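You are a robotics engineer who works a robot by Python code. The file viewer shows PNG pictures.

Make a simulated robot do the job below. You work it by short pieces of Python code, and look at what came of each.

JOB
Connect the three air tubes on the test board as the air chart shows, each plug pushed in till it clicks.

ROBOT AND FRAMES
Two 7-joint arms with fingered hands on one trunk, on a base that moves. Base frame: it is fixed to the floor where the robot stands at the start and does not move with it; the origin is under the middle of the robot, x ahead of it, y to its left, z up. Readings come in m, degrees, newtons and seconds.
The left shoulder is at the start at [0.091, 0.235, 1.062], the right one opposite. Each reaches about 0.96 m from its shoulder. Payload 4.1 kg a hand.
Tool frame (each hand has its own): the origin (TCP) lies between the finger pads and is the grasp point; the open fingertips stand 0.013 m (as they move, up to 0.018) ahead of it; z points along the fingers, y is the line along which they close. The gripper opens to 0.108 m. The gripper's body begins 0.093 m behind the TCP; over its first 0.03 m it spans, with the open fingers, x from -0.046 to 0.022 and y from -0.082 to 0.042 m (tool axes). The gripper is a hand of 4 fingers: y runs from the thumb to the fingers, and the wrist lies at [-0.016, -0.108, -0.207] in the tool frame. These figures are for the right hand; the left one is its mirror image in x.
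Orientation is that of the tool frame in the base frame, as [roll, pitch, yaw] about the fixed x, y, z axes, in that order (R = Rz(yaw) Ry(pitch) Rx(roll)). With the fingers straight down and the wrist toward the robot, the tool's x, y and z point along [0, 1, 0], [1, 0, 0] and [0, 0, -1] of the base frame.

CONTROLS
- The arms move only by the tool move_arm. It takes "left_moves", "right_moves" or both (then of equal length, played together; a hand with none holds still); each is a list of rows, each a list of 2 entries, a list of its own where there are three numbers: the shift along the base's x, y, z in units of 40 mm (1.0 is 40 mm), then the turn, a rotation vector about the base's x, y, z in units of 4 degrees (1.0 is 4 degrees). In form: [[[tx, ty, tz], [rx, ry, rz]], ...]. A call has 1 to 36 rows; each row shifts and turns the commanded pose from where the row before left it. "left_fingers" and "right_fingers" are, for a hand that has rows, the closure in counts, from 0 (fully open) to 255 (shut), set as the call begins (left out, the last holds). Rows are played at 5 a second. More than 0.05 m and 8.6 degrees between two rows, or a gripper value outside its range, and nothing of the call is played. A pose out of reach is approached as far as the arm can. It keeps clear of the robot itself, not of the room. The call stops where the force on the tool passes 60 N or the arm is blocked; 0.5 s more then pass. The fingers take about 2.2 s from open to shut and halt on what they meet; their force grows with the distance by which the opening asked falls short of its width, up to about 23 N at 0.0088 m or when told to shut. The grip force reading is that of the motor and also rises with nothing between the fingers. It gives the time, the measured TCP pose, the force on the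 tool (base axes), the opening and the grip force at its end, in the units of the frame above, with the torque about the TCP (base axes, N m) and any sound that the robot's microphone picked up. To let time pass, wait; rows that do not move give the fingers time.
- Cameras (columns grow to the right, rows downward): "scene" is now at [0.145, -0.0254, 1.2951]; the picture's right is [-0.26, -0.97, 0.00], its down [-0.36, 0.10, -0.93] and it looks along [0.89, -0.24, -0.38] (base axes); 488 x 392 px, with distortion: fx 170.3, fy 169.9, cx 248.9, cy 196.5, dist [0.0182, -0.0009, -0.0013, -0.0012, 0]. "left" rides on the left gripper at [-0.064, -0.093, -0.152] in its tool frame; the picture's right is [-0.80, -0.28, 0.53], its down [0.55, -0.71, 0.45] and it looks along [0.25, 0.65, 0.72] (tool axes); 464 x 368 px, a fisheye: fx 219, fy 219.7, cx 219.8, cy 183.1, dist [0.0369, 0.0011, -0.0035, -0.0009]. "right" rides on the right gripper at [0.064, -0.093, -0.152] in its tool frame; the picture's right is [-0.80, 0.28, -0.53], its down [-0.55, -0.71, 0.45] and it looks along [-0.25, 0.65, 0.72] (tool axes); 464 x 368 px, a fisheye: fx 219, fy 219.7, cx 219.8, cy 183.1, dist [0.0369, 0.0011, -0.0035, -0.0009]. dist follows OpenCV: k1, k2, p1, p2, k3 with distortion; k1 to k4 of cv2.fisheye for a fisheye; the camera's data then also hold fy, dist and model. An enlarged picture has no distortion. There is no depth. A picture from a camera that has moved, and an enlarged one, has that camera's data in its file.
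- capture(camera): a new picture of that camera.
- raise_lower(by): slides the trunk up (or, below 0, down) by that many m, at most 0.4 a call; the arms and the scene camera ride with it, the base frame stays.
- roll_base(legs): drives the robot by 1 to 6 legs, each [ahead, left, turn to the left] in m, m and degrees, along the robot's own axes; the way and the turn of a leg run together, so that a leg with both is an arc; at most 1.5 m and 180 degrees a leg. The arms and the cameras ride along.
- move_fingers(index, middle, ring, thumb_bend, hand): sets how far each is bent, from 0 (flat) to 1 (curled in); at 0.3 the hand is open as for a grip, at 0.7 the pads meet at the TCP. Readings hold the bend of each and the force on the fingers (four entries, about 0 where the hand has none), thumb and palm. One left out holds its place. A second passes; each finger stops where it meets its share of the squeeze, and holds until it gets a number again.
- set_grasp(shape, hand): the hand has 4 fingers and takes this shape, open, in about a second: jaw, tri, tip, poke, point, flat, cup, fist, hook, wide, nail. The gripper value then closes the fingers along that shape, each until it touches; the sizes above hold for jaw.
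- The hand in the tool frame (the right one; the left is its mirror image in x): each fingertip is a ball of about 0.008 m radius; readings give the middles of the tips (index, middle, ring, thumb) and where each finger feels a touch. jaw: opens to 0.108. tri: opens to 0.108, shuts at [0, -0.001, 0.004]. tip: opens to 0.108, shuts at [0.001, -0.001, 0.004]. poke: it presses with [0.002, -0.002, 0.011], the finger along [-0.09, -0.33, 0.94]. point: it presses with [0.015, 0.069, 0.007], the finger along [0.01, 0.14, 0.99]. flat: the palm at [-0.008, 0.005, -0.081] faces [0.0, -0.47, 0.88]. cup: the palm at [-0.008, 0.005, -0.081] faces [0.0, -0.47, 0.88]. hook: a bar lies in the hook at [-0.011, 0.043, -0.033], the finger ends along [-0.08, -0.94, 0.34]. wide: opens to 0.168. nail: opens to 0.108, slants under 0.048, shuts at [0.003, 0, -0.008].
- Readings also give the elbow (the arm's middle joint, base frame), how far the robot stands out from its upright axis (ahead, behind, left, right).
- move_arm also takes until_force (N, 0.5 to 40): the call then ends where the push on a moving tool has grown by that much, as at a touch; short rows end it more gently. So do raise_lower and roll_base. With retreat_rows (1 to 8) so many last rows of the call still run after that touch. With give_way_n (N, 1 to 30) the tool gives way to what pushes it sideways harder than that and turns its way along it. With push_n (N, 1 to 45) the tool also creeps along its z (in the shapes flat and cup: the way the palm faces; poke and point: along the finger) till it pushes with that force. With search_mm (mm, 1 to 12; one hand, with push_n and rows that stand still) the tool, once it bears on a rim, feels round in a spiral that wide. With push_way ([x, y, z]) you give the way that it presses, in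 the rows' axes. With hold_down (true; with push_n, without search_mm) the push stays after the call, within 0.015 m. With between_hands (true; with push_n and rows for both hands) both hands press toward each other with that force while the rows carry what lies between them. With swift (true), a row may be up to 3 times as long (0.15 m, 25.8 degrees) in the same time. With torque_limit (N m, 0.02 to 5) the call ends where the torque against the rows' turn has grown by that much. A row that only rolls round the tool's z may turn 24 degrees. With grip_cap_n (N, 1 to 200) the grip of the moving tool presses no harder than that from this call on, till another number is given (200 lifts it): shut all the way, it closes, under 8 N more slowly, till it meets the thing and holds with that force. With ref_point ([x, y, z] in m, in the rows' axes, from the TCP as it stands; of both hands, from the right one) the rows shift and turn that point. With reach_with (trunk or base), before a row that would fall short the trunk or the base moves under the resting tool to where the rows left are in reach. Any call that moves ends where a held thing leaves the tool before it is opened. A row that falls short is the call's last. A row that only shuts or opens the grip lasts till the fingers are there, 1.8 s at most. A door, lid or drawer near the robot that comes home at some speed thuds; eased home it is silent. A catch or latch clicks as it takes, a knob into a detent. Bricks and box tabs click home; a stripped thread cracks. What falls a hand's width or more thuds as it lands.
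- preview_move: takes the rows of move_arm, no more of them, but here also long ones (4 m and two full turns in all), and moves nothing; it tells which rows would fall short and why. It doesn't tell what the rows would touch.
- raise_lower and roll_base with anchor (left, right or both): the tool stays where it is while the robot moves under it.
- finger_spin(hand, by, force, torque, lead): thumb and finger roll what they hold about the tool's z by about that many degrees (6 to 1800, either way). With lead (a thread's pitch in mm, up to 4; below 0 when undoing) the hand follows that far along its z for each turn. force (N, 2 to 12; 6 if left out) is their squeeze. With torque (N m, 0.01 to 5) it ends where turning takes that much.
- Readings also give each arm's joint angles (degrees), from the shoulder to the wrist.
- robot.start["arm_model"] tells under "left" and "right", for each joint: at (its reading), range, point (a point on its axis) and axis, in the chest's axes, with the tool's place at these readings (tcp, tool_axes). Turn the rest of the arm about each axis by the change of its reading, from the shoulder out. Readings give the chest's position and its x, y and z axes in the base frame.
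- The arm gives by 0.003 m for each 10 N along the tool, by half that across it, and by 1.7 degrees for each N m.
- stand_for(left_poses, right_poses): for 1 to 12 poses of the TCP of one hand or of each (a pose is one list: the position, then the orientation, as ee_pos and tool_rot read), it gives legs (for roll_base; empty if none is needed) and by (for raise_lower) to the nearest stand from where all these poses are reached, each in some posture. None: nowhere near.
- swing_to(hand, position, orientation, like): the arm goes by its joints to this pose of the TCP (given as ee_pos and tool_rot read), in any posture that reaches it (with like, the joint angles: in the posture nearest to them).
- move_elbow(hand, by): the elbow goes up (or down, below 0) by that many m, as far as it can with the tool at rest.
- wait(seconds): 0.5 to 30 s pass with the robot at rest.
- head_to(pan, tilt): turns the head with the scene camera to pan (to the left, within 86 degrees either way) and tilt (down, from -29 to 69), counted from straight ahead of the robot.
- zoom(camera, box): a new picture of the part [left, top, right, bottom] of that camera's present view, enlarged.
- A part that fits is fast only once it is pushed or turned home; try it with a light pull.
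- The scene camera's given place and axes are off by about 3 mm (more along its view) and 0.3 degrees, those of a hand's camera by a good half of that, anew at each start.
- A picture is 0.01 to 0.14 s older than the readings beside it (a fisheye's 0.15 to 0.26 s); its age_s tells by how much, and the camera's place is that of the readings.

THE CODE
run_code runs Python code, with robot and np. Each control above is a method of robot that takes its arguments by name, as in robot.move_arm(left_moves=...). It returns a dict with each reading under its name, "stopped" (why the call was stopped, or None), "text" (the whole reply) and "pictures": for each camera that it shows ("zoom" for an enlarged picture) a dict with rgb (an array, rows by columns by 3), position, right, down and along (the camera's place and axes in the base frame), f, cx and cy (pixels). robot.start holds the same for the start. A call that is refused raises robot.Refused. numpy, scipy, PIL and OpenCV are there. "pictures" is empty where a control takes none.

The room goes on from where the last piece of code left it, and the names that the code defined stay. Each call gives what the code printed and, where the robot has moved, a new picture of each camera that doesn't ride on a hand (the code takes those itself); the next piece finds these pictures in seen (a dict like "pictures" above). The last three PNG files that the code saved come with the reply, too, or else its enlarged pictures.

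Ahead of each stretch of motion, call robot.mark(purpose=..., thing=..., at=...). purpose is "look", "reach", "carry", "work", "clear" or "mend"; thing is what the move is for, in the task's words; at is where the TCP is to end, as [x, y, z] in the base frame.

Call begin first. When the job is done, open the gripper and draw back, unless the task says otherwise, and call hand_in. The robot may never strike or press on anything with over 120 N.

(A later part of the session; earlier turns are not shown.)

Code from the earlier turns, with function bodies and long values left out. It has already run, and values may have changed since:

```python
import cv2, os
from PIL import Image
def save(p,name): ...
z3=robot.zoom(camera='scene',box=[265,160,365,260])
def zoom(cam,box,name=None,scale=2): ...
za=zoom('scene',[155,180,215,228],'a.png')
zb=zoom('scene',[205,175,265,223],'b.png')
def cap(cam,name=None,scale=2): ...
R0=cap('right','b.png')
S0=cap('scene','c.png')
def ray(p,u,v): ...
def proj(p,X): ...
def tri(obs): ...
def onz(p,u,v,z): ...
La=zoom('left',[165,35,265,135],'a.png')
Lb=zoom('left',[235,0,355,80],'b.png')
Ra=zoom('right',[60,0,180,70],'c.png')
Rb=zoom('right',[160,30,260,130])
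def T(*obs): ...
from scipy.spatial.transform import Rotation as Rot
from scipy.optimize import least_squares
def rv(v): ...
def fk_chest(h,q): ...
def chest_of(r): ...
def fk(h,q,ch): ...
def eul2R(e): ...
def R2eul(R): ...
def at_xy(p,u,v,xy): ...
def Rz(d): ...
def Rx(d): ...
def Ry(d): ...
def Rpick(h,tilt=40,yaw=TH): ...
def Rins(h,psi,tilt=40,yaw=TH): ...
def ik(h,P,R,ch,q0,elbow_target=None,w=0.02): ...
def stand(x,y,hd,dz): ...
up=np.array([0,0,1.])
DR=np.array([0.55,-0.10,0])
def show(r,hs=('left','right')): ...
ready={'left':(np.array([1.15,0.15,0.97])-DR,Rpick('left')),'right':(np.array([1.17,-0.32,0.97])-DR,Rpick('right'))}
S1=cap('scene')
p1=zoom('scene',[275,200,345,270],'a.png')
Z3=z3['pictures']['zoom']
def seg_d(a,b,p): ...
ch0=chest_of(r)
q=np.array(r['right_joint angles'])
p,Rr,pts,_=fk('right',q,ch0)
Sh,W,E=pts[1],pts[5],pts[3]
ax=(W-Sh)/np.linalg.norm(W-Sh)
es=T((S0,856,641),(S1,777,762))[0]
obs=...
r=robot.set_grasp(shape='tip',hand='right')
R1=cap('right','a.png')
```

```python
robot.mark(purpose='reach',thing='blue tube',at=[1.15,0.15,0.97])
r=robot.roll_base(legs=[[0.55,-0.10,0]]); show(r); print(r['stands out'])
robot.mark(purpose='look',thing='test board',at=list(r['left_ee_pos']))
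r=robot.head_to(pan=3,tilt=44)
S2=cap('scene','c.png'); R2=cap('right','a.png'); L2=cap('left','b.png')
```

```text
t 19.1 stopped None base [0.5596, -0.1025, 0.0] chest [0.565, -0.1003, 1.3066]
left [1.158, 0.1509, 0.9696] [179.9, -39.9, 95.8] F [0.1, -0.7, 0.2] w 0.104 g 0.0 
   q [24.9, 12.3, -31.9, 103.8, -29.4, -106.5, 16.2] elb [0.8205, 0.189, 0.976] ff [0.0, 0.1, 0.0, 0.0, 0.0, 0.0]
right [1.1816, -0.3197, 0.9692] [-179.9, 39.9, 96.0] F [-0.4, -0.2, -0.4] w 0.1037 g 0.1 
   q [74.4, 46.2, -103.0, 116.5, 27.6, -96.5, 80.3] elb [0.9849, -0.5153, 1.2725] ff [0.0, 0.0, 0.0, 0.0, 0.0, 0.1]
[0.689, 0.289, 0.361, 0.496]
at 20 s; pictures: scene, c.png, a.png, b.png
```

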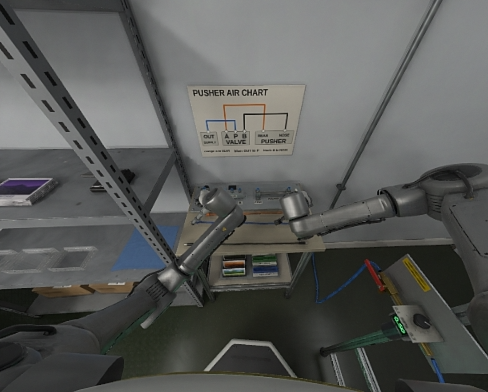

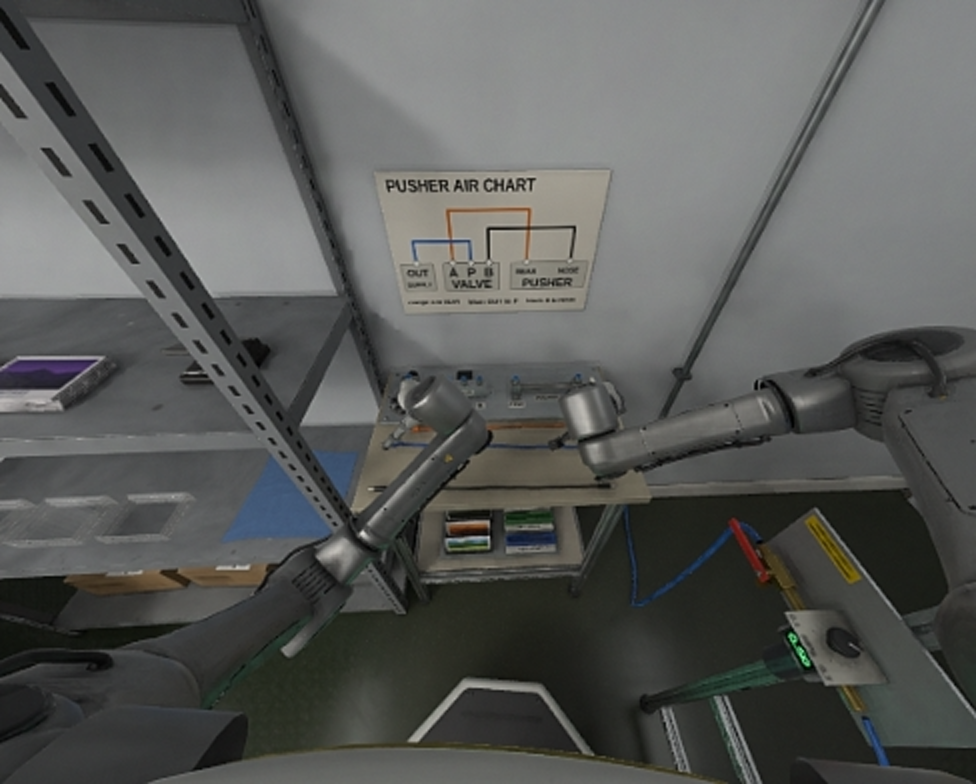

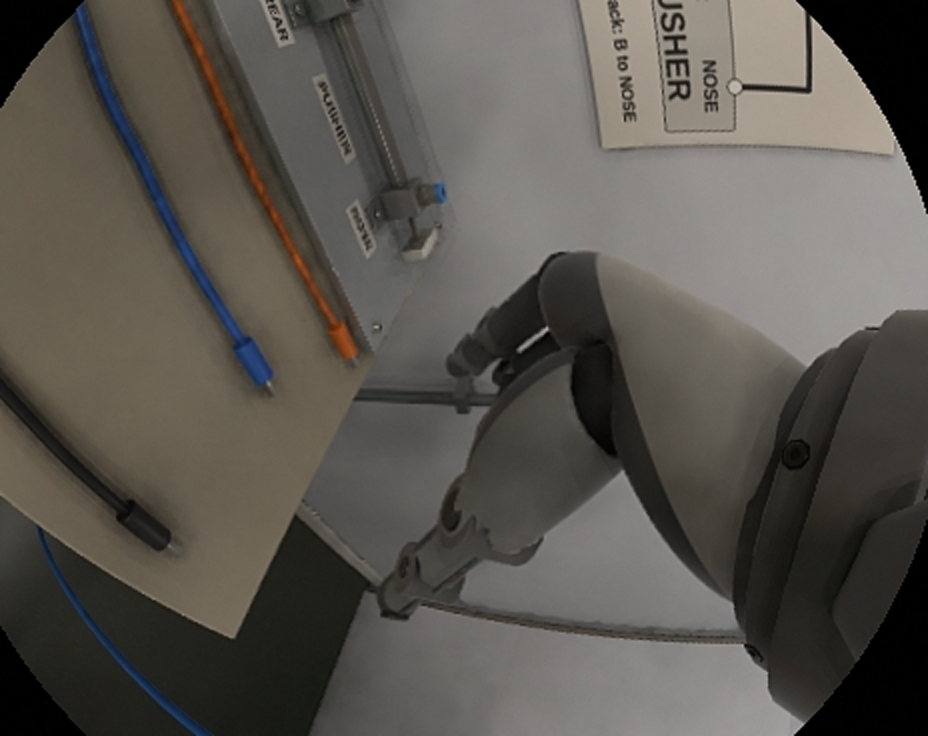

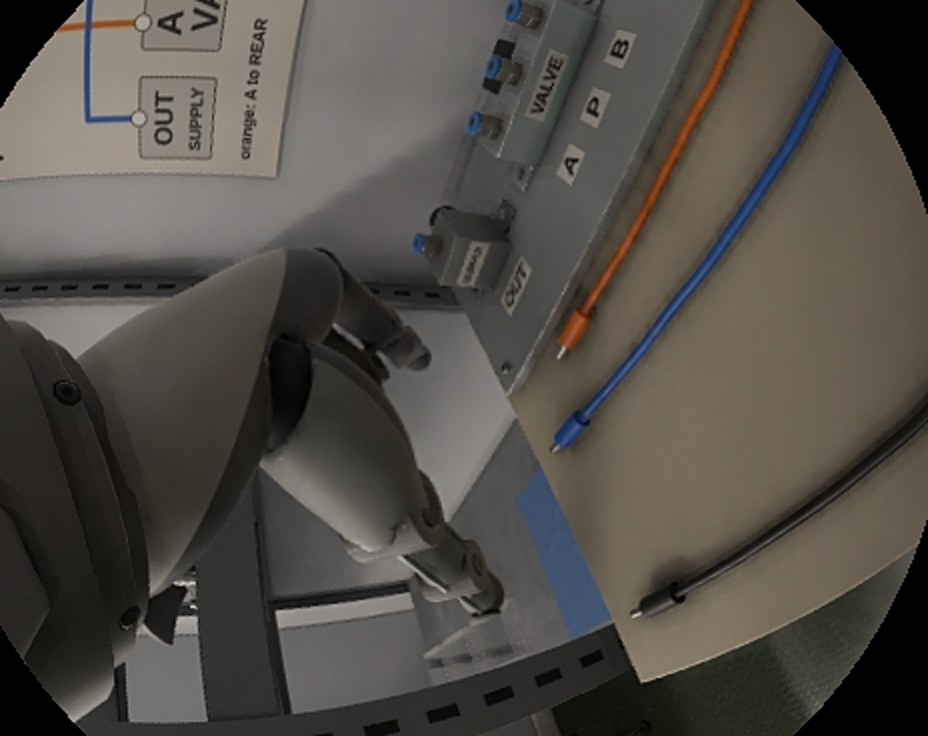

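```python
def zoom_at(cam,full,X,half=30,name=None,scale=2):
    u,v=proj(full,X); H,W=full['rgb'].shape[:2]
    l=int(np.clip(round(u-half),0,W-2*half)); t=int(np.clip(round(v-half),0,H-2*half))
    return zoom(cam,[l,t,l+2*half,t+2*half],name,scale)
L2a=zoom('left',[255,140,345,240],'a.png')
L2b=zoom('left',[195,0,315,140],'b.png')
R2a=zoom('right',[105,140,205,210],'c.png')
R2b=zoom('right',[160,70,240,150])
L2c=zoom('left',[290,270,370,350])
R2c=zoom('right',[45,235,135,325])
S2a=zoom('scene',[180,175,250,255]); S2b=zoom('scene',[245,175,330,260])
```

```text
at 20 s; pictures: a.png, b.png, c.png
```

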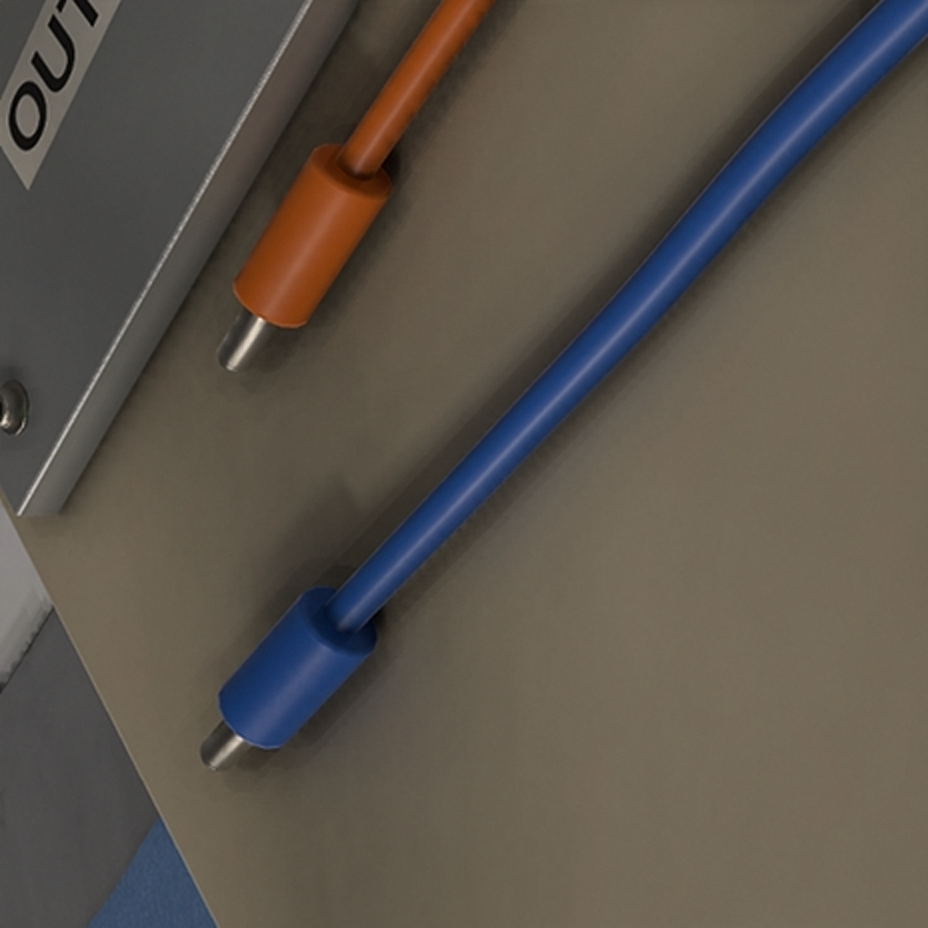

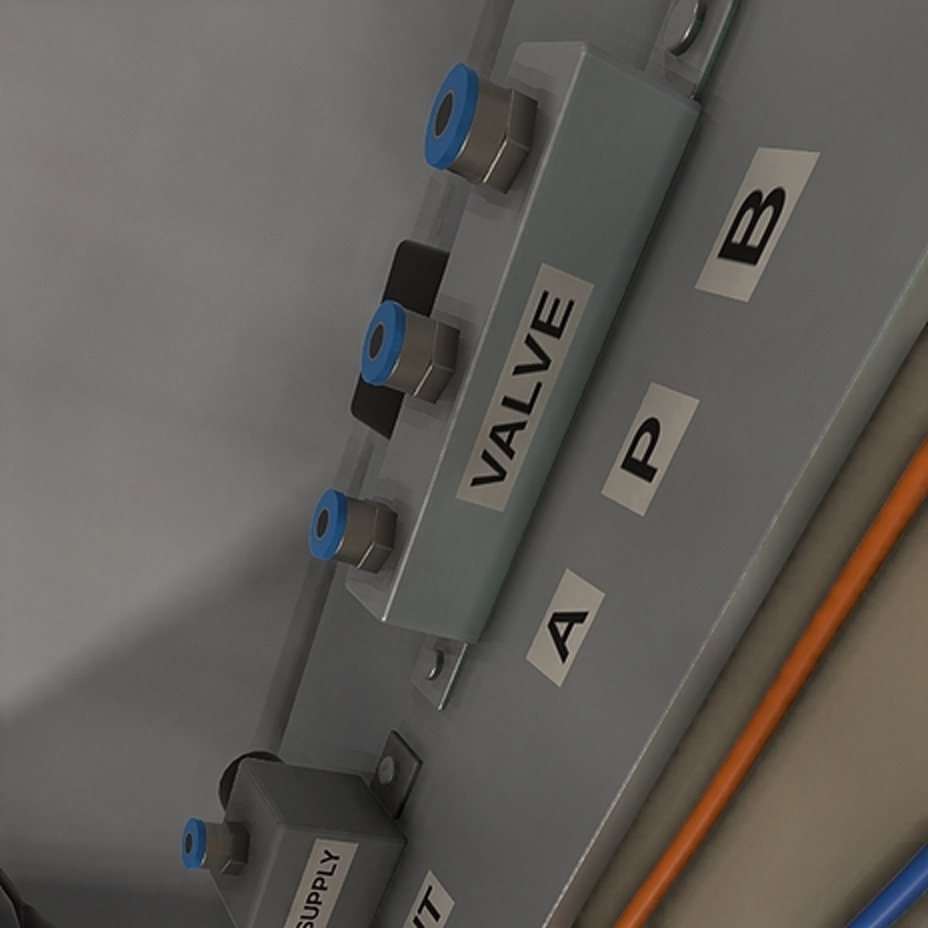

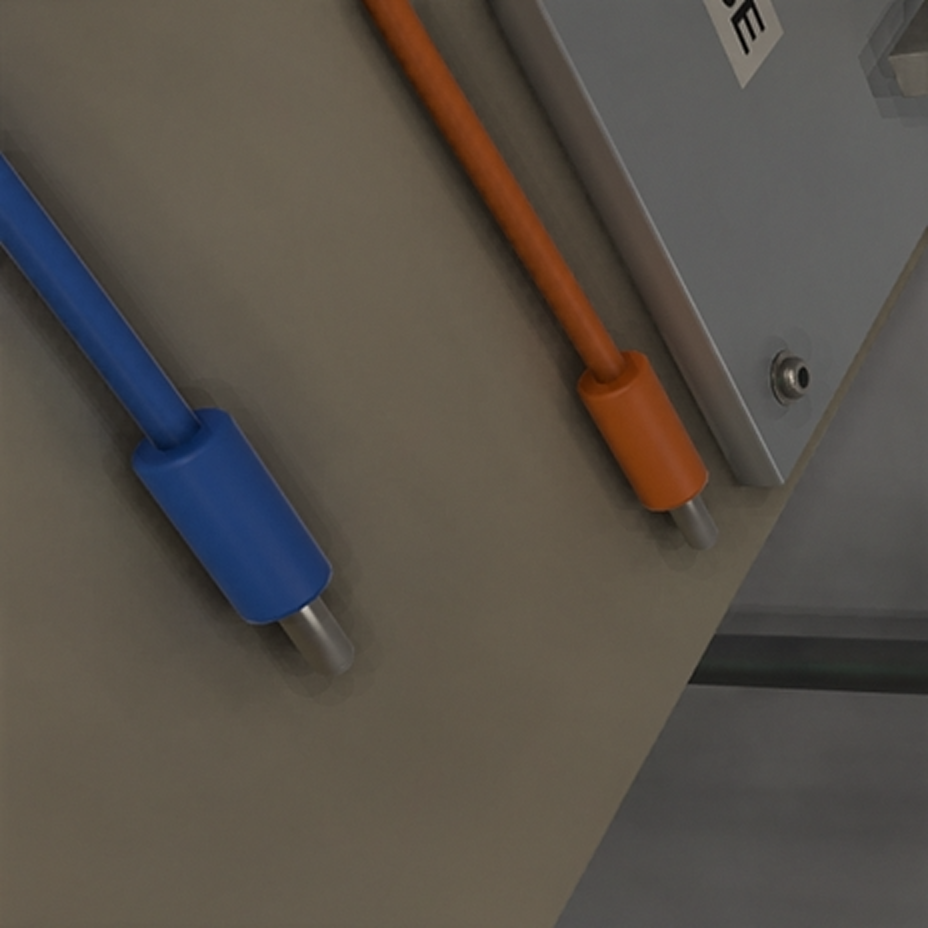

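```python
def put(p,name,scale=2):
    Image.fromarray(cv2.resize(p['rgb'],None,fx=scale,fy=scale,interpolation=cv2.INTER_CUBIC)).save(name)
put(S2a,'a.png'); put(S2b,'b.png'); put(R2b,'c.png')
```

```text
at 20 s; pictures: a.png, b.png, c.png
```

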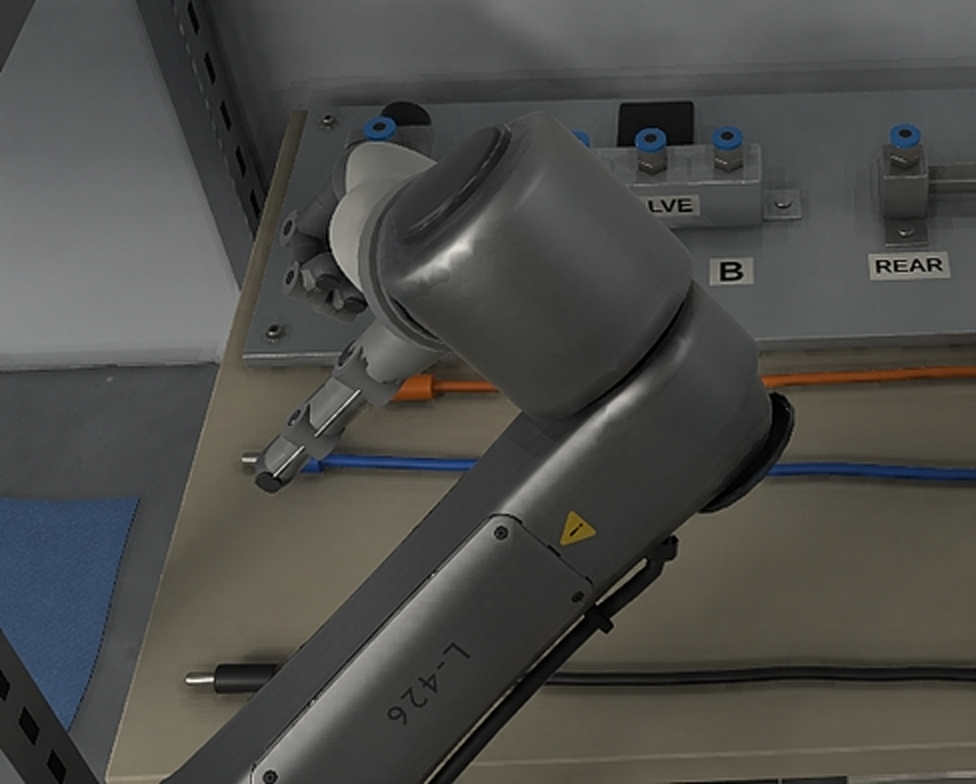

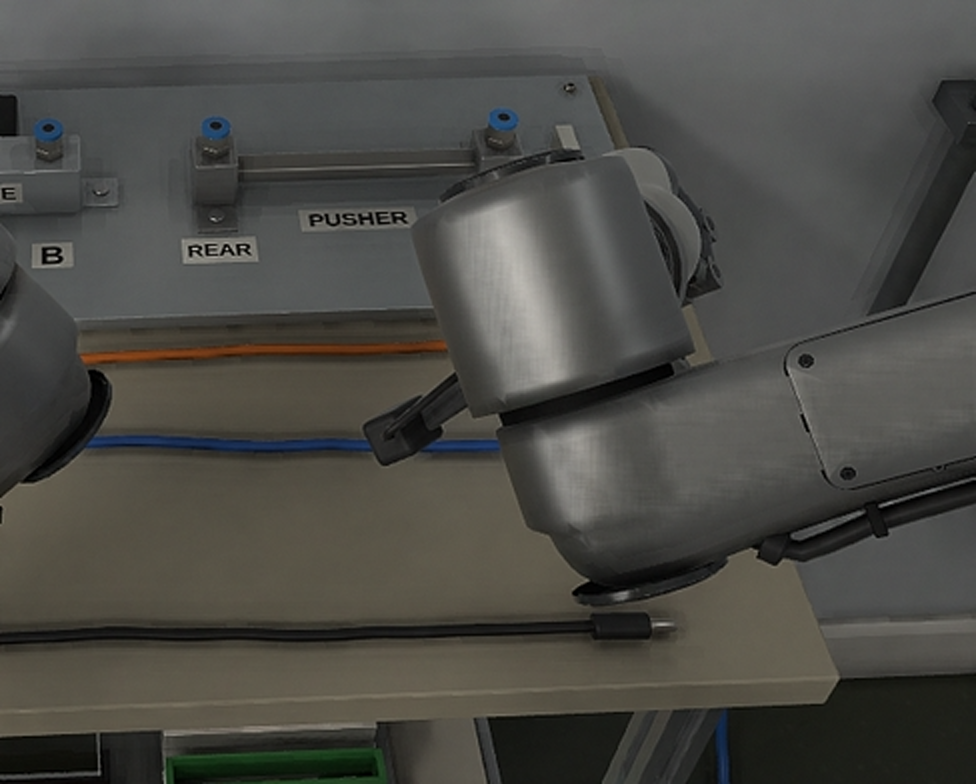

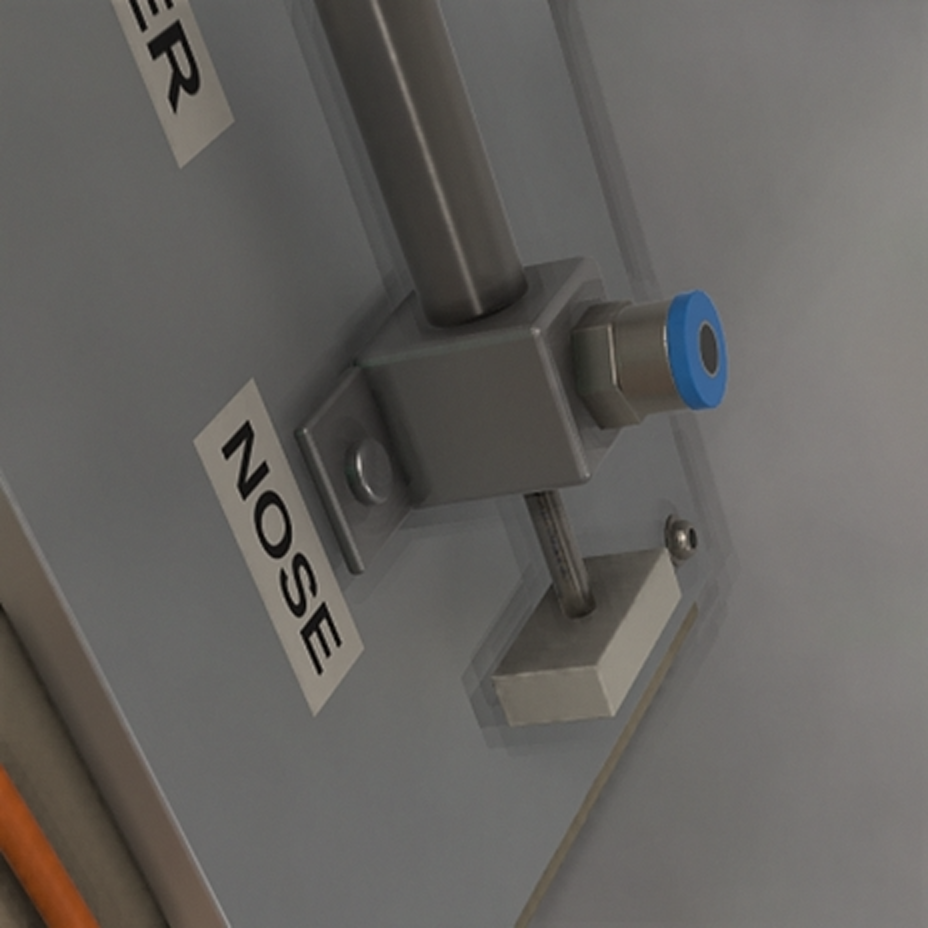

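```python
OBS=[]  # (name, pic, u, v (2x px), cam, view, sigma px(2x))
def add(p,cam,view,sig=1.5,**pts):
    for k,(u,v) in pts.items(): OBS.append((k,p,u,v,cam,view,sig))
add(za,'scene','s0',OUT=(319,74),A=(578,80),P=(678,70),B=(775,59),Bbl=(770,204),Bfr=(832,215),Abl=(570,228),Afr=(631,240),brdFL=(152,340),tabFL=(54,639))
add(zb,'scene','s0',REAR=(185,123),NOSE=(539,85),brdFR=(779,236),Nbl=(524,220),Nfr=(624,225),Rbl=(162,263),Rfr=(267,268))
add(La,'left','l0',OUT=(177,389),A=(372,247),P=(447,176),B=(522,103),Bbl=(601,254),Bfr=(663,234),Abl=(453,399),Afr=(510,379),brdFL=(220,703),Rbl=(764,106),Rfr=(871,36))
add(Lb,'left','l0',REAR=(54,505),NOSE=(283,284),brdFR=(546,268),Nbl=(318,415),Nfr=(401,357))
add(Ra,'right','r0',OUT=(674,393),A=(797,518),P=(845,557),B=(891,595),brdFL=(496,448),tabFL=(217,507))
add(Rb,'right','r0',B=(178,21),REAR=(349,164),NOSE=(619,383),brdFR=(658,641),Nbl=(523,473),Nfr=(578,537),Rbl=(246,260),Rfr=(309,330),Bbl=(91,139),Bfr=(120,185))
add(L2b,'left','l2',OUT=(188,843),A=(322,522),P=(376,341),B=(444,115),Bbl=(695,287),Bfr=(820,152),Abl=(526,659),Afr=(605,594))
add(L2a,'left','l2',sig=3,brdFL=(20,514))
add(R2b,'right','r2',NOSE=(709,348),Nbl=(254,378),Nfr=(315,716),Pfr=(180,168),Pbr=(234,121))
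add(R2a,'right','r2',sig=3,brdFR=(781,485))
add(S2a,'scene','s2',OUT=(379,127),P=(651,139),B=(728,137),REAR=(905,135),Bbl=(710,258),Bfr=(753,284),Rbl=(868,254),Rfr=(950,278),brdFL=(243,355))
add(S2b,'scene','s2',B=(48,129),REAR=(215,127),NOSE=(503,119),Bbl=(32,242),Bfr=(74,267),Rbl=(181,239),Rfr=(259,262),Pfr=(418,229),Pbr=(414,206))
add(Rb,'right','r0',Pfr=(477,434),Pbr=(487,419))
add(Lb,'left','l0',Pfr=(274,451))
# plugs: tip ends and the middles of the sleeves' back faces
add(za,'scene','s0',sig=3,kLt=(150,548),kLb=(278,531),bLt=(175,405),bLb=(289,393),oLt=(320,342),oLb=(428,329))
add(La,'left','l0',sig=3,kLt=(377,896),kLb=(464,826),bLt=(285,751),bLb=(358,691),oLt=(345,628),oLb=(417,565))
add(Ra,'right','r0',sig=3,kLt=(321,516),kLb=(392,565),bLt=(453,482),bLb=(511,524),oLt=(562,525),oLb=(616,564))
add(zb,'scene','s0',sig=3,kRt=(839,421),bRt=(740,329),oRt=(783,259),kRb=(744,434),bRb=(651,339),oRb=(703,269))
add(Lb,'left','l0',sig=3,kRt=(788,348),bRt=(594,353),oRt=(568,282),kRb=(703,421),bRb=(523,415),oRb=(505,340))
add(Rb,'right','r0',sig=3,kRt=(485,790),bRt=(531,672),oRt=(638,658),kRb=(412,740),bRb=(466,625),oRb=(578,614))
add(L2a,'left','l2',sig=4,bLt=(211,762),bLb=(341,619),oLt=(228,366),oLb=(353,168))
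add(R2a,'right','r2',sig=4,bRt=(343,666),bRb=(181,438),oRt=(709,545),oRb=(611,373))
add(S2a,'scene','s2',sig=3,kLt=(186,680),bLt=(241,460),oLb=(432,388),bLb=(321,463))
add(S2b,'scene','s2',sig=3,kRt=(674,628),kRb=(594,627))
CAMS=['scene','left','right']
def corr(p,m,vw=None):
    # m: mount correction (t in cam axes, rot in cam axes); vw: per view (t world, rot world)
    C=np.array([p['right'],p['down'],p['along']]).T
    U,_,Vt=np.linalg.svd(C); C=U@Vt
    pos=np.array(p['position'])+C@m[:3]; C=C@rv(m[3:])
    if vw is not None: pos=pos+vw[:3]; C=rv(vw[3:])@C
    q=dict(p); q.update(position=pos,right=C[:,0],down=C[:,1],along=C[:,2]); return q
def BA(verbose=True):
    names=sorted({o[0] for o in OBS}); views=sorted({o[5] for o in OBS})
    X0=np.array([T(*[(o[1],o[2],o[3]) for o in OBS if o[0]==n])[0] for n in names])
    nv=len(views)
    def unpack(x): return x[:18].reshape(3,6),x[18:18+6*nv].reshape(nv,6),x[18+6*nv:21+6*nv],x[21+6*nv:].reshape(-1,3)
    sm=np.array([[.003,.003,.004]+[np.radians(.3)]*3,[.0018]*3+[np.radians(.18)]*3,[.0018]*3+[np.radians(.18)]*3])
    sv=np.array([.0004]*3+[np.radians(.06)]*3)
    def f(x,full=False):
        M,V,B,X=unpack(x); res=[]; cache={}
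        for n,p,u,v,c,vw,s in OBS:
            k=id(p)
            if k not in cache: cache[k]=corr(p,M[CAMS.index(c)],V[views.index(vw)])
            Xp=X[names.index(n)]
            if vw in('s0','l0','r0'): Xp=rv([0,0,B[2]])@Xp+[B[0],B[1],0]
            res.append((proj(cache[k],Xp)*2+.5-[u,v])/s)
        if full: return np.array(res)
        return np.concatenate([np.ravel(res),np.ravel(M/sm),np.ravel(V/sv),B/[.003,.003,.003]])
    x0=np.concatenate([np.zeros(21+6*nv),X0.ravel()])
    s=least_squares(f,x0,loss='soft_l1',x_scale=1e-3,max_nfev=25)
    M,V,B,X=unpack(s.x); res=f(s.x,True)
    if verbose:
        print('rms',np.sqrt((res**2).mean())); print('M mm/deg',np.c_[M[:,:3]*1000,np.degrees(M[:,3:])].round(2)); print('B',B)
        for o,e in zip(OBS,res):
            if np.abs(e).max()>2: print('  out',o[0],o[5],e)
    return dict(zip(CAMS,M)),dict(zip(views,V)),dict(zip(names,X))
MNT,VW,PT=BA()
for k,v in PT.items(): print(k,v)
```

```text
rms 0.5165638029173318
M mm/deg [[-1.   -1.48 -0.84 -0.06 -0.19 -0.07]
 [-0.12  0.47  0.07  0.01  0.16 -0.16]
 [-0.09  0.54 -0.31 -0.01 -0.1   0.2 ]]
B [ 0.0009 -0.0007  0.0003]
  out Bbl l0 [-0.1937  3.5841]
A [1.3681 0.0788 0.9141]
Abl [1.3241 0.0863 0.8609]
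Afr [1.3119 0.0618 0.8569]
B [ 1.3751 -0.0047  0.9142]
Bbl [1.3339 0.0028 0.8603]
Bfr [ 1.3185 -0.0227  0.8584]
NOSE [ 1.4009 -0.2715  0.9127]
Nbl [ 1.3619 -0.2546  0.8583]
Nfr [ 1.345  -0.2996  0.8589]
OUT [1.356  0.1809 0.929 ]
P [1.3711 0.0369 0.9142]
Pbr [ 1.3771 -0.2238  0.86  ]
Pfr [ 1.3596 -0.2254  0.8598]
REAR [ 1.3837 -0.1023  0.9128]
Rbl [ 1.3419 -0.0849  0.8604]
Rfr [ 1.3273 -0.1303  0.8595]
bLb [1.1891 0.1826 0.8549]
bLt [1.1868 0.2217 0.8562]
bRb [ 1.2069 -0.2787  0.8553]
bRt [ 1.2084 -0.3182  0.856 ]
brdFL [1.2511 0.2404 0.8583]
brdFR [ 1.3109 -0.3655  0.8584]
kLb [1.0683 0.17   0.8558]
kLt [1.0647 0.2092 0.8567]
kRb [ 1.1007 -0.2907  0.8556]
kRt [ 1.1021 -0.3294  0.8566]
oLb [1.2389 0.1373 0.8554]
oLt [1.2339 0.1765 0.8566]
oRb [ 1.2837 -0.3214  0.8555]
oRt [ 1.2872 -0.3609  0.856 ]
tabFL [1.0204 0.2316 0.8496]
at 20 s; pictures: none, as the robot has not moved
```

```python
def cc(p,cam,view=None): return corr(p,MNT[cam],VW.get(view) if view else None)
def P2(p,X): return proj(p,X)*2+.5
def circ(c,a,rad,n=40):
    a=a/np.linalg.norm(a); e1=np.cross(a,[0.3,0.5,0.8]); e1/=np.linalg.norm(e1); e2=np.cross(a,e1)
    return [c+rad*(np.cos(t)*e1+np.sin(t)*e2) for t in np.linspace(0,2*np.pi,n)]
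SL,SR,STL,STR=0.025,0.007,0.0145,0.003
def draw_plug(im,p,back,a,col=(0,255,0)):
    a=a/np.linalg.norm(a)
    for c,rad in [(back,SR),(back+SL*a,SR),(back+(SL+STL-0.002)*a,STR)]:
        cv2.polylines(im,[np.int32(np.array([P2(p,x) for x in circ(c,a,rad)])*16)],False,col,1,cv2.LINE_AA,4)
    cv2.line(im,tuple(np.int32(P2(p,back))),tuple(np.int32(P2(p,back+(SL+STL)*a))),col,1,cv2.LINE_AA)
def big(p): return cv2.resize(p['rgb'],None,fx=2,fy=2,interpolation=cv2.INTER_CUBIC)
for p,cam,vw,ks,nm in [(L2a,'left','l2',['bL','oL'],'a.png'),(R2a,'right','r2',['bR','oR'],'b.png')]:
    im=big(p); q=cc(p,cam,vw)
    for k in ks:
        a=PT[k+'t']-PT[k+'b']; a[2]=0; b=PT[k+'b'].copy(); b[2]=0.8555
        draw_plug(im,q,b,a)
    Image.fromarray(im).save(nm)
```

```text
at 20 s; pictures: a.png, b.png
```

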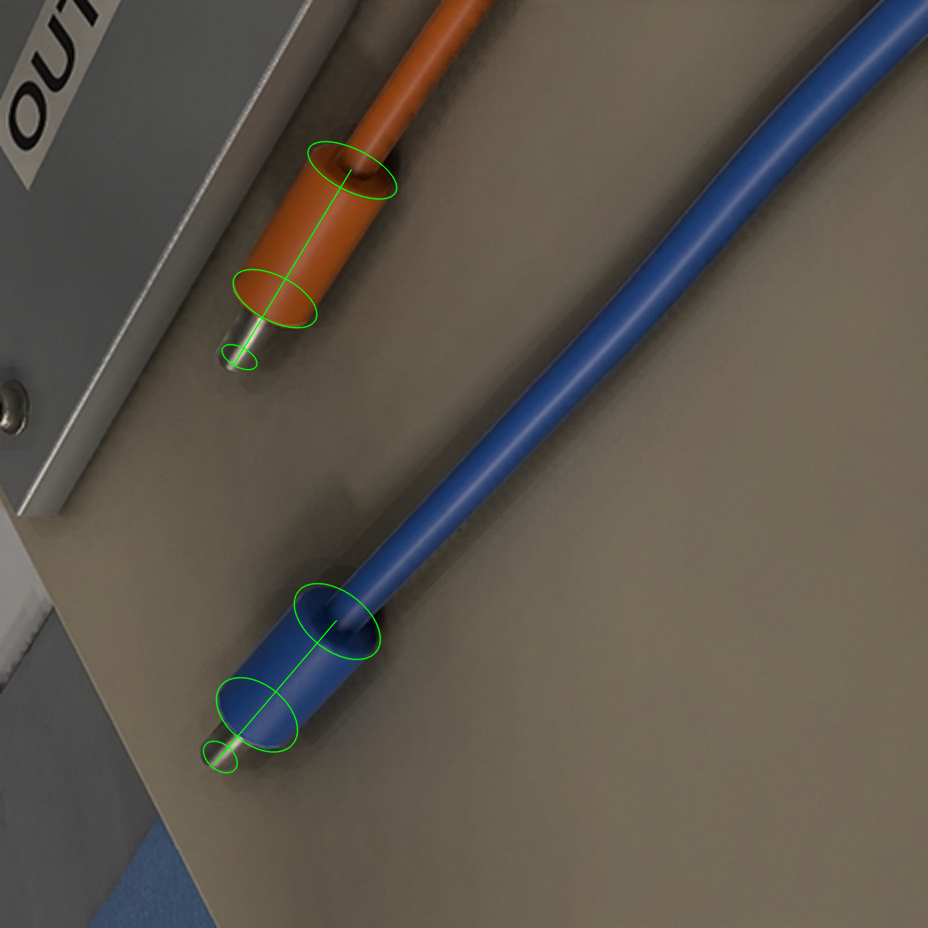

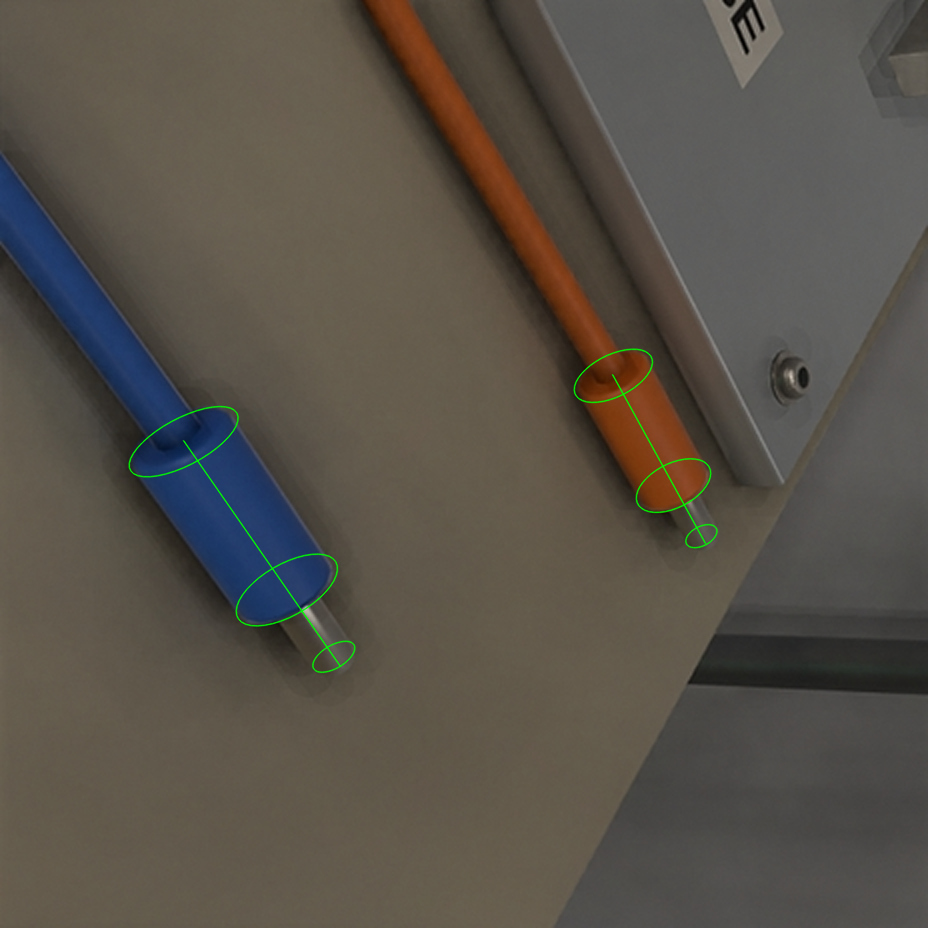

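```python
from scipy.interpolate import CubicSpline, PchipInterpolator
from scipy.spatial.transform import RotationSpline
SR=0.0065; STL=0.015; ZT=0.849
HS=('left','right')
def pose(r,h): return np.array(r[h+'_ee_pos']),eul2R(r[h+'_tool_rot'])
def sample(way,n,ts=None,ease=True):
    k=len(way); ts=np.linspace(0,1,k) if ts is None else np.array(ts,float)
    s=np.linspace(0,1,n+1)
    if ease: s=0.5*s+0.5*(0.5-0.5*np.cos(np.pi*s)) if n<5 else 0.25*s+0.75*(0.5-0.5*np.cos(np.pi*s))
    Ps=np.array([w[0] for w in way]); R0=way[0][1]
    vs=np.array([Rot.from_matrix(w[1]@R0.T).as_rotvec() for w in way])
    Pp=PchipInterpolator(ts,Ps)(s); vp=PchipInterpolator(ts,vs)(s)
    return [(p,rv(v)@R0) for p,v in zip(Pp,vp)]
def rows_of(poses):
    rows=[]
    for (p0,R0),(p1,R1) in zip(poses[:-1],poses[1:]):
        rows.append([list(map(float,(p1-p0)/0.04)),list(map(float,np.degrees(Rot.from_matrix(R1@R0.T).as_rotvec())/4))])
    return rows
def plan(n,ts=None,ease=True,**ways):
    out={}
    for h,w in ways.items():
        out[h+'_moves']=rows_of(sample([pose(r,h)]+list(w),n,ts,ease))
    return out
def peak(kw): return {k:(round(max(np.linalg.norm(x[0]) for x in v)*40,1),round(max(np.linalg.norm(x[1]) for x in v)*4,1)) for k,v in kw.items()}
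def fl(v): return [float(x) for x in v]
TILT=40
BALL=np.array([0,0,0.0035])
def grasp(k,h,along=0.011,dz=0.0):
    a=PT[k+'t']-PT[k+'b']; a[2]=0; a/=np.linalg.norm(a)
    s=1 if h=='left' else -1
    yaw=np.degrees(np.arctan2(-s*a[0],s*a[1]))
    R=Rpick(h,TILT,yaw); c=PT[k+'b']+along*a; c[2]=ZT+0.008+dz
    return c-R@BALL,R
G={'left':grasp('bL','left'),'right':grasp('bR','right')}
print(G['left'][0],R2eul(G['left'][1]),G['right'][0],R2eul(G['right'][1]))
kw=plan(8,left=[(G['left'][0]+0.022*up,G['left'][1])],right=[(G['right'][0]+0.022*up,G['right'][1])])
print(peak(kw)); print(robot.preview_move(**kw)['text'])
robot.mark(purpose='reach',thing='blue tube plugs',at=fl(G['left'][0]))
r=robot.move_arm(**kw,left_fingers=180,right_fingers=180); show(r)
for h in HS: print(r[h+'_fingertips'])
L3=cap('left','a.png'); R3=cap('right','b.png')
```

```text
[1.1886 0.1913 0.8597] [180.     -40.      93.4666] [ 1.2072 -0.2875  0.8597] [180.      40.      92.1215]
{'left_moves': (np.float64(17.7), np.float64(0.4)), 'right_moves': (np.float64(16.8), np.float64(0.7))}
every row is in reach
left fingertips at the last pose, as now bent (base frame): [[1.25, 0.197, 0.879], [1.188, 0.165, 0.928], [1.183, 0.173, 0.945], [1.129, 0.193, 0.885]]
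right fingertips at the last pose, as now bent (base frame): [[1.263, -0.287, 0.879], [1.201, -0.261, 0.929], [1.197, -0.268, 0.947], [1.145, -0.295, 0.886]]
t 23.0 stopped None base [0.5596, -0.1026, 0.0] chest [0.5649, -0.1004, 1.3079]
left [1.1897, 0.1903, 0.8814] [-179.7, -39.9, 93.5] F [-0.5, 1.0, -0.3] w 0.0302 g 0.0 
   q [21.2, 15.5, -31.0, 91.9, -26.8, -89.9, 22.1] elb [0.8, 0.2134, 0.9686] ff [0.0, 0.0, 0.0, 0.0, 0.0, 0.1]
right [1.2049, -0.2865, 0.8837] [179.8, 40.2, 92.3] F [-0.4, 0.3, -0.3] w 0.0283 g 0.0 
   q [68.6, 34.5, -104.2, 98.8, 26.0, -93.0, 82.6] elb [0.9942, -0.4567, 1.2101] ff [0.1, 0.0, 0.0, 0.1, 0.0, 0.0]
[[0.0, 0.0231, 0.0037], [0.0105, -0.0039, -0.0509], [0.0269, -0.0075, -0.0599], [0.0018, -0.024, 0.0029]]
[[0.0001, 0.0225, 0.0047], [-0.0087, -0.0039, -0.0506], [-0.0266, -0.0084, -0.0589], [-0.0018, -0.0238, 0.003]]
at 23 s; pictures: scene, a.png, b.png
```

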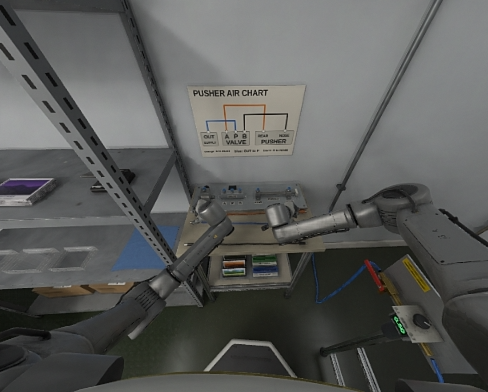

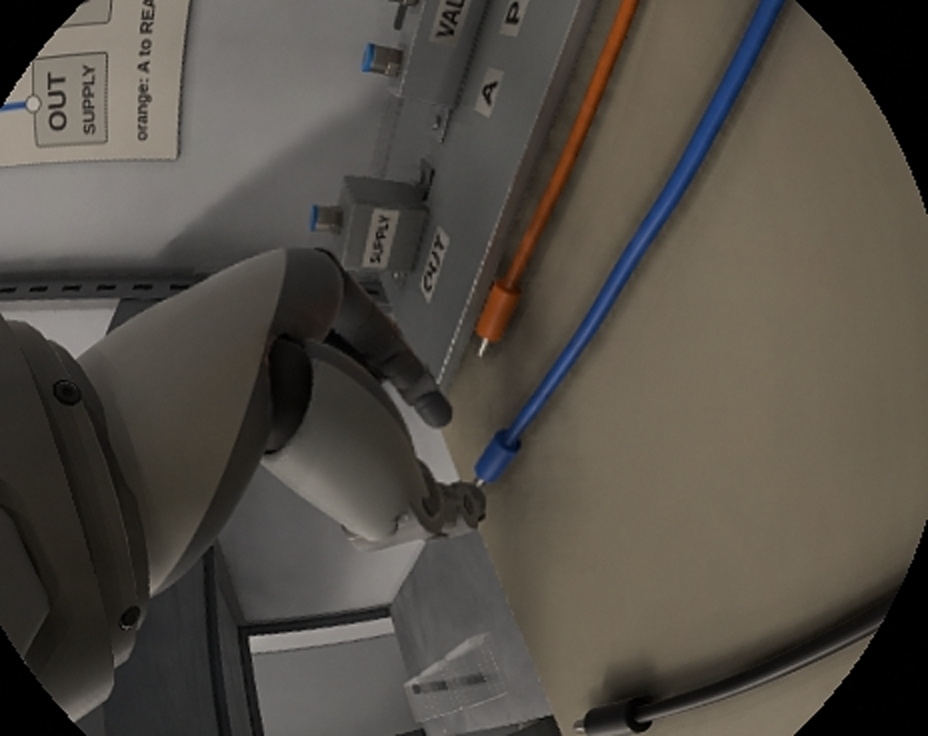

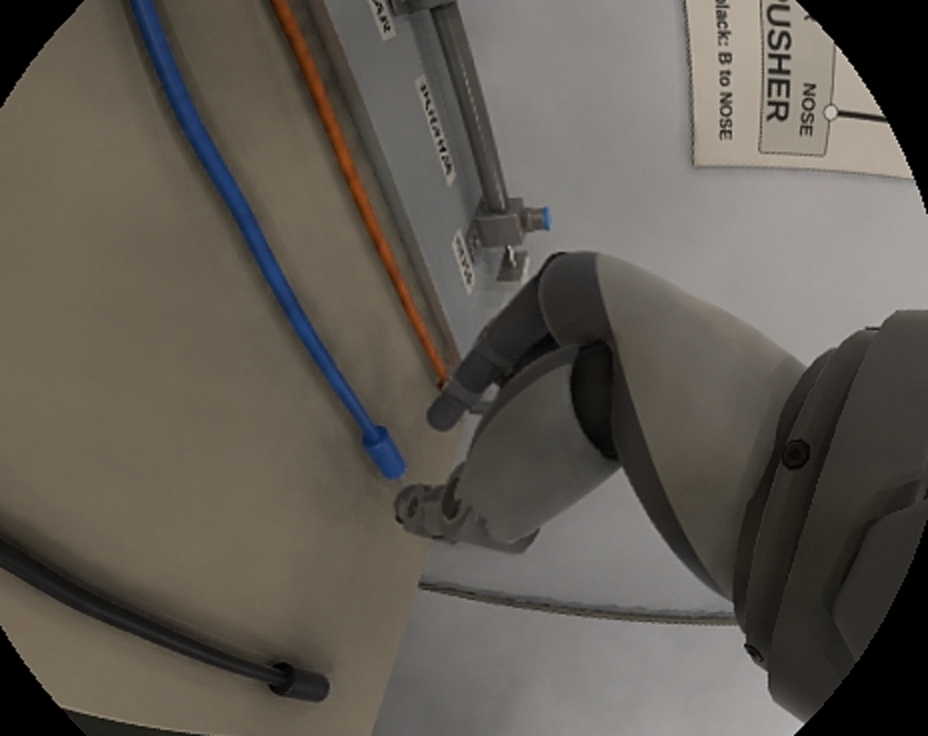

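```python
def draw_ball(im,p,c,rad=0.008,col=(255,255,0)):
    cv2.polylines(im,[np.int32(np.array([P2(p,x) for x in circ(c,c-p['position'],rad)])*16)],False,col,1,cv2.LINE_AA,4)
def tips(r,h):
    P,R=pose(r,h); f=np.array(r[h+'_fingertips']); return P+R@f[0],P+R@f[3]
L3a=zoom('left',[200,185,285,275]); R3a=zoom('right',[165,185,250,275])
for p,h,k,nm in [(L3a,'left','bL','a.png'),(R3a,'right','bR','b.png')]:
    im=big(p); q=cc(p,h)
    a=PT[k+'t']-PT[k+'b']; a[2]=0; b=PT[k+'b'].copy(); b[2]=0.8555
    draw_plug(im,q,b,a)
    for c in tips(r,h): draw_ball(im,q,c)
    Image.fromarray(im).save(nm)
```

```text
at 23 s; pictures: a.png, b.png
```

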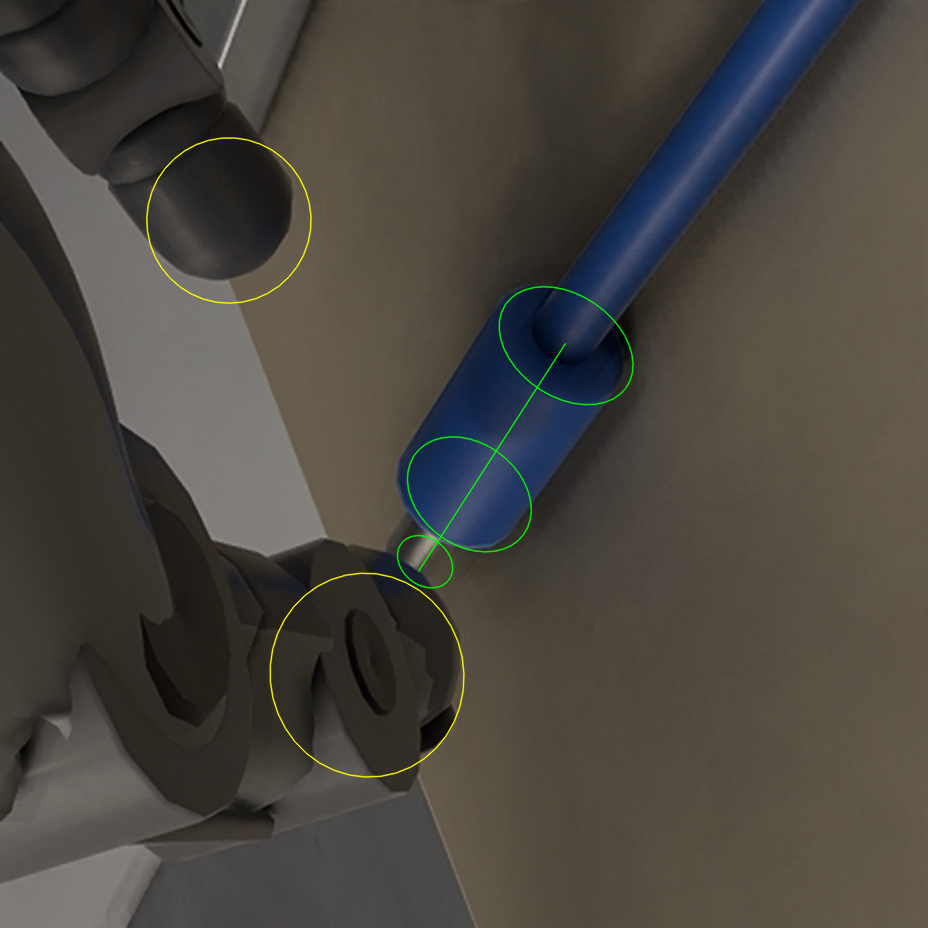

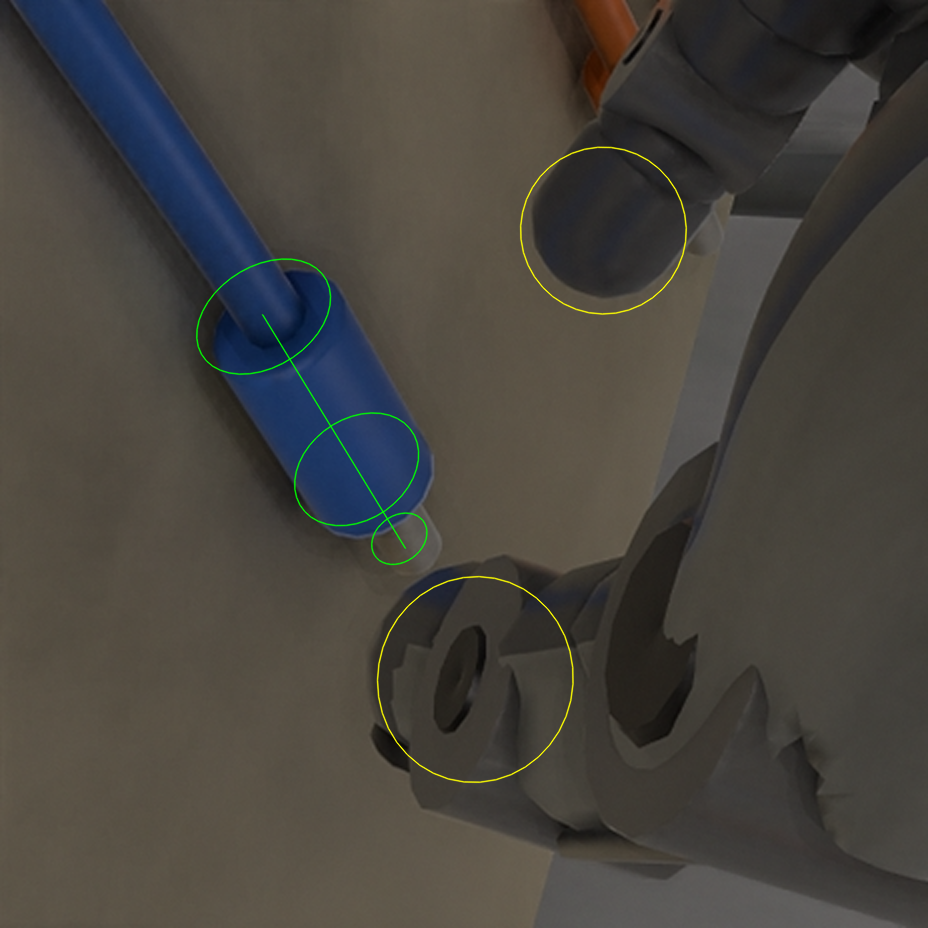

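```python
EST={h:(G[h][0]+0.022*up,G[h][1]) for h in HS}
LOG=[]
def plan(n,ts=None,ease=True,**ways):
    out={}
    for h,w in ways.items():
        out[h+'_moves']=rows_of(sample([EST[h]]+list(w),n,ts,ease))
    return out
def apply_rows(P,R,rows):
    for t,w in rows: P=P+np.array(t)*0.04; R=rv(np.radians(np.array(w)*4))@R
    return P,R
def mv(gain=0.3,**kw):
    global r
    r=robot.move_arm(**kw)
    for h in HS:
        P,R=EST[h]
        if h+'_moves' in kw: P,R=apply_rows(P,R,kw[h+'_moves'])
        Pm,Rm=pose(r,h); d=Pm-P; dr=Rot.from_matrix(Rm@R.T).as_rotvec()
        g=gain
        if h+'_moves' in kw and (r['stopped'] or 'push_n' in kw): g=1.0
        if np.linalg.norm(d)>0.005: g=1.0
        EST[h]=(P+g*d,rv(g*dr)@R)
        print(h,'meas-cmd mm',(d*1000).round(1),'deg',np.degrees(dr).round(2))
    LOG.append(r); return r
Z=[[0,0,0],[0,0,0]]
def extra(r):
    keep=[l for l in r['text'].split('\n') if not l.startswith(('left_','right_','t:','trunk','robot x','stands','chest','head'))]
    print(keep)
robot.mark(purpose='reach',thing='blue tube plugs',at=fl(G['left'][0]))
mv(**plan(4,left=[G['left']],right=[G['right']]),until_force=6); show(r); extra(r)
```

```text
left meas-cmd mm [ 1.  -1.6  3. ] deg [-0.11  0.15  0.16]
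right meas-cmd mm [-2.4  0.4  2. ] deg [-0.29 -0.32  0.44]
t 24.4 stopped None base [0.5596, -0.1026, 0.0] chest [0.5641, -0.1012, 1.3063]
left [1.1896, 0.1897, 0.8627] [-179.8, -39.9, 93.5] F [0.4, -0.4, 2.8] w 0.0302 g 0.0 
   q [20.4, 15.2, -31.6, 89.5, -27.5, -87.5, 23.9] elb [0.792, 0.2135, 0.9648] ff [2.4, 0.0, 0.1, 0.1, 0.1, 0.0]
right [1.2048, -0.2871, 0.8617] [179.6, 40.3, 92.3] F [0.1, 0.4, 2.2] w 0.0283 g 0.1 
   q [67.8, 33.0, -105.8, 96.1, 25.5, -91.4, 83.8] elb [0.9952, -0.4536, 1.1994] ff [2.1, 0.0, 0.1, 0.0, 0.1, 0.1]
["left joints allow a turn about the tool's z of: [170.0, -120.0]", "right joints allow a turn about the tool's z of: [110.0, -150.0]"]
at 24 s; pictures: scene
```

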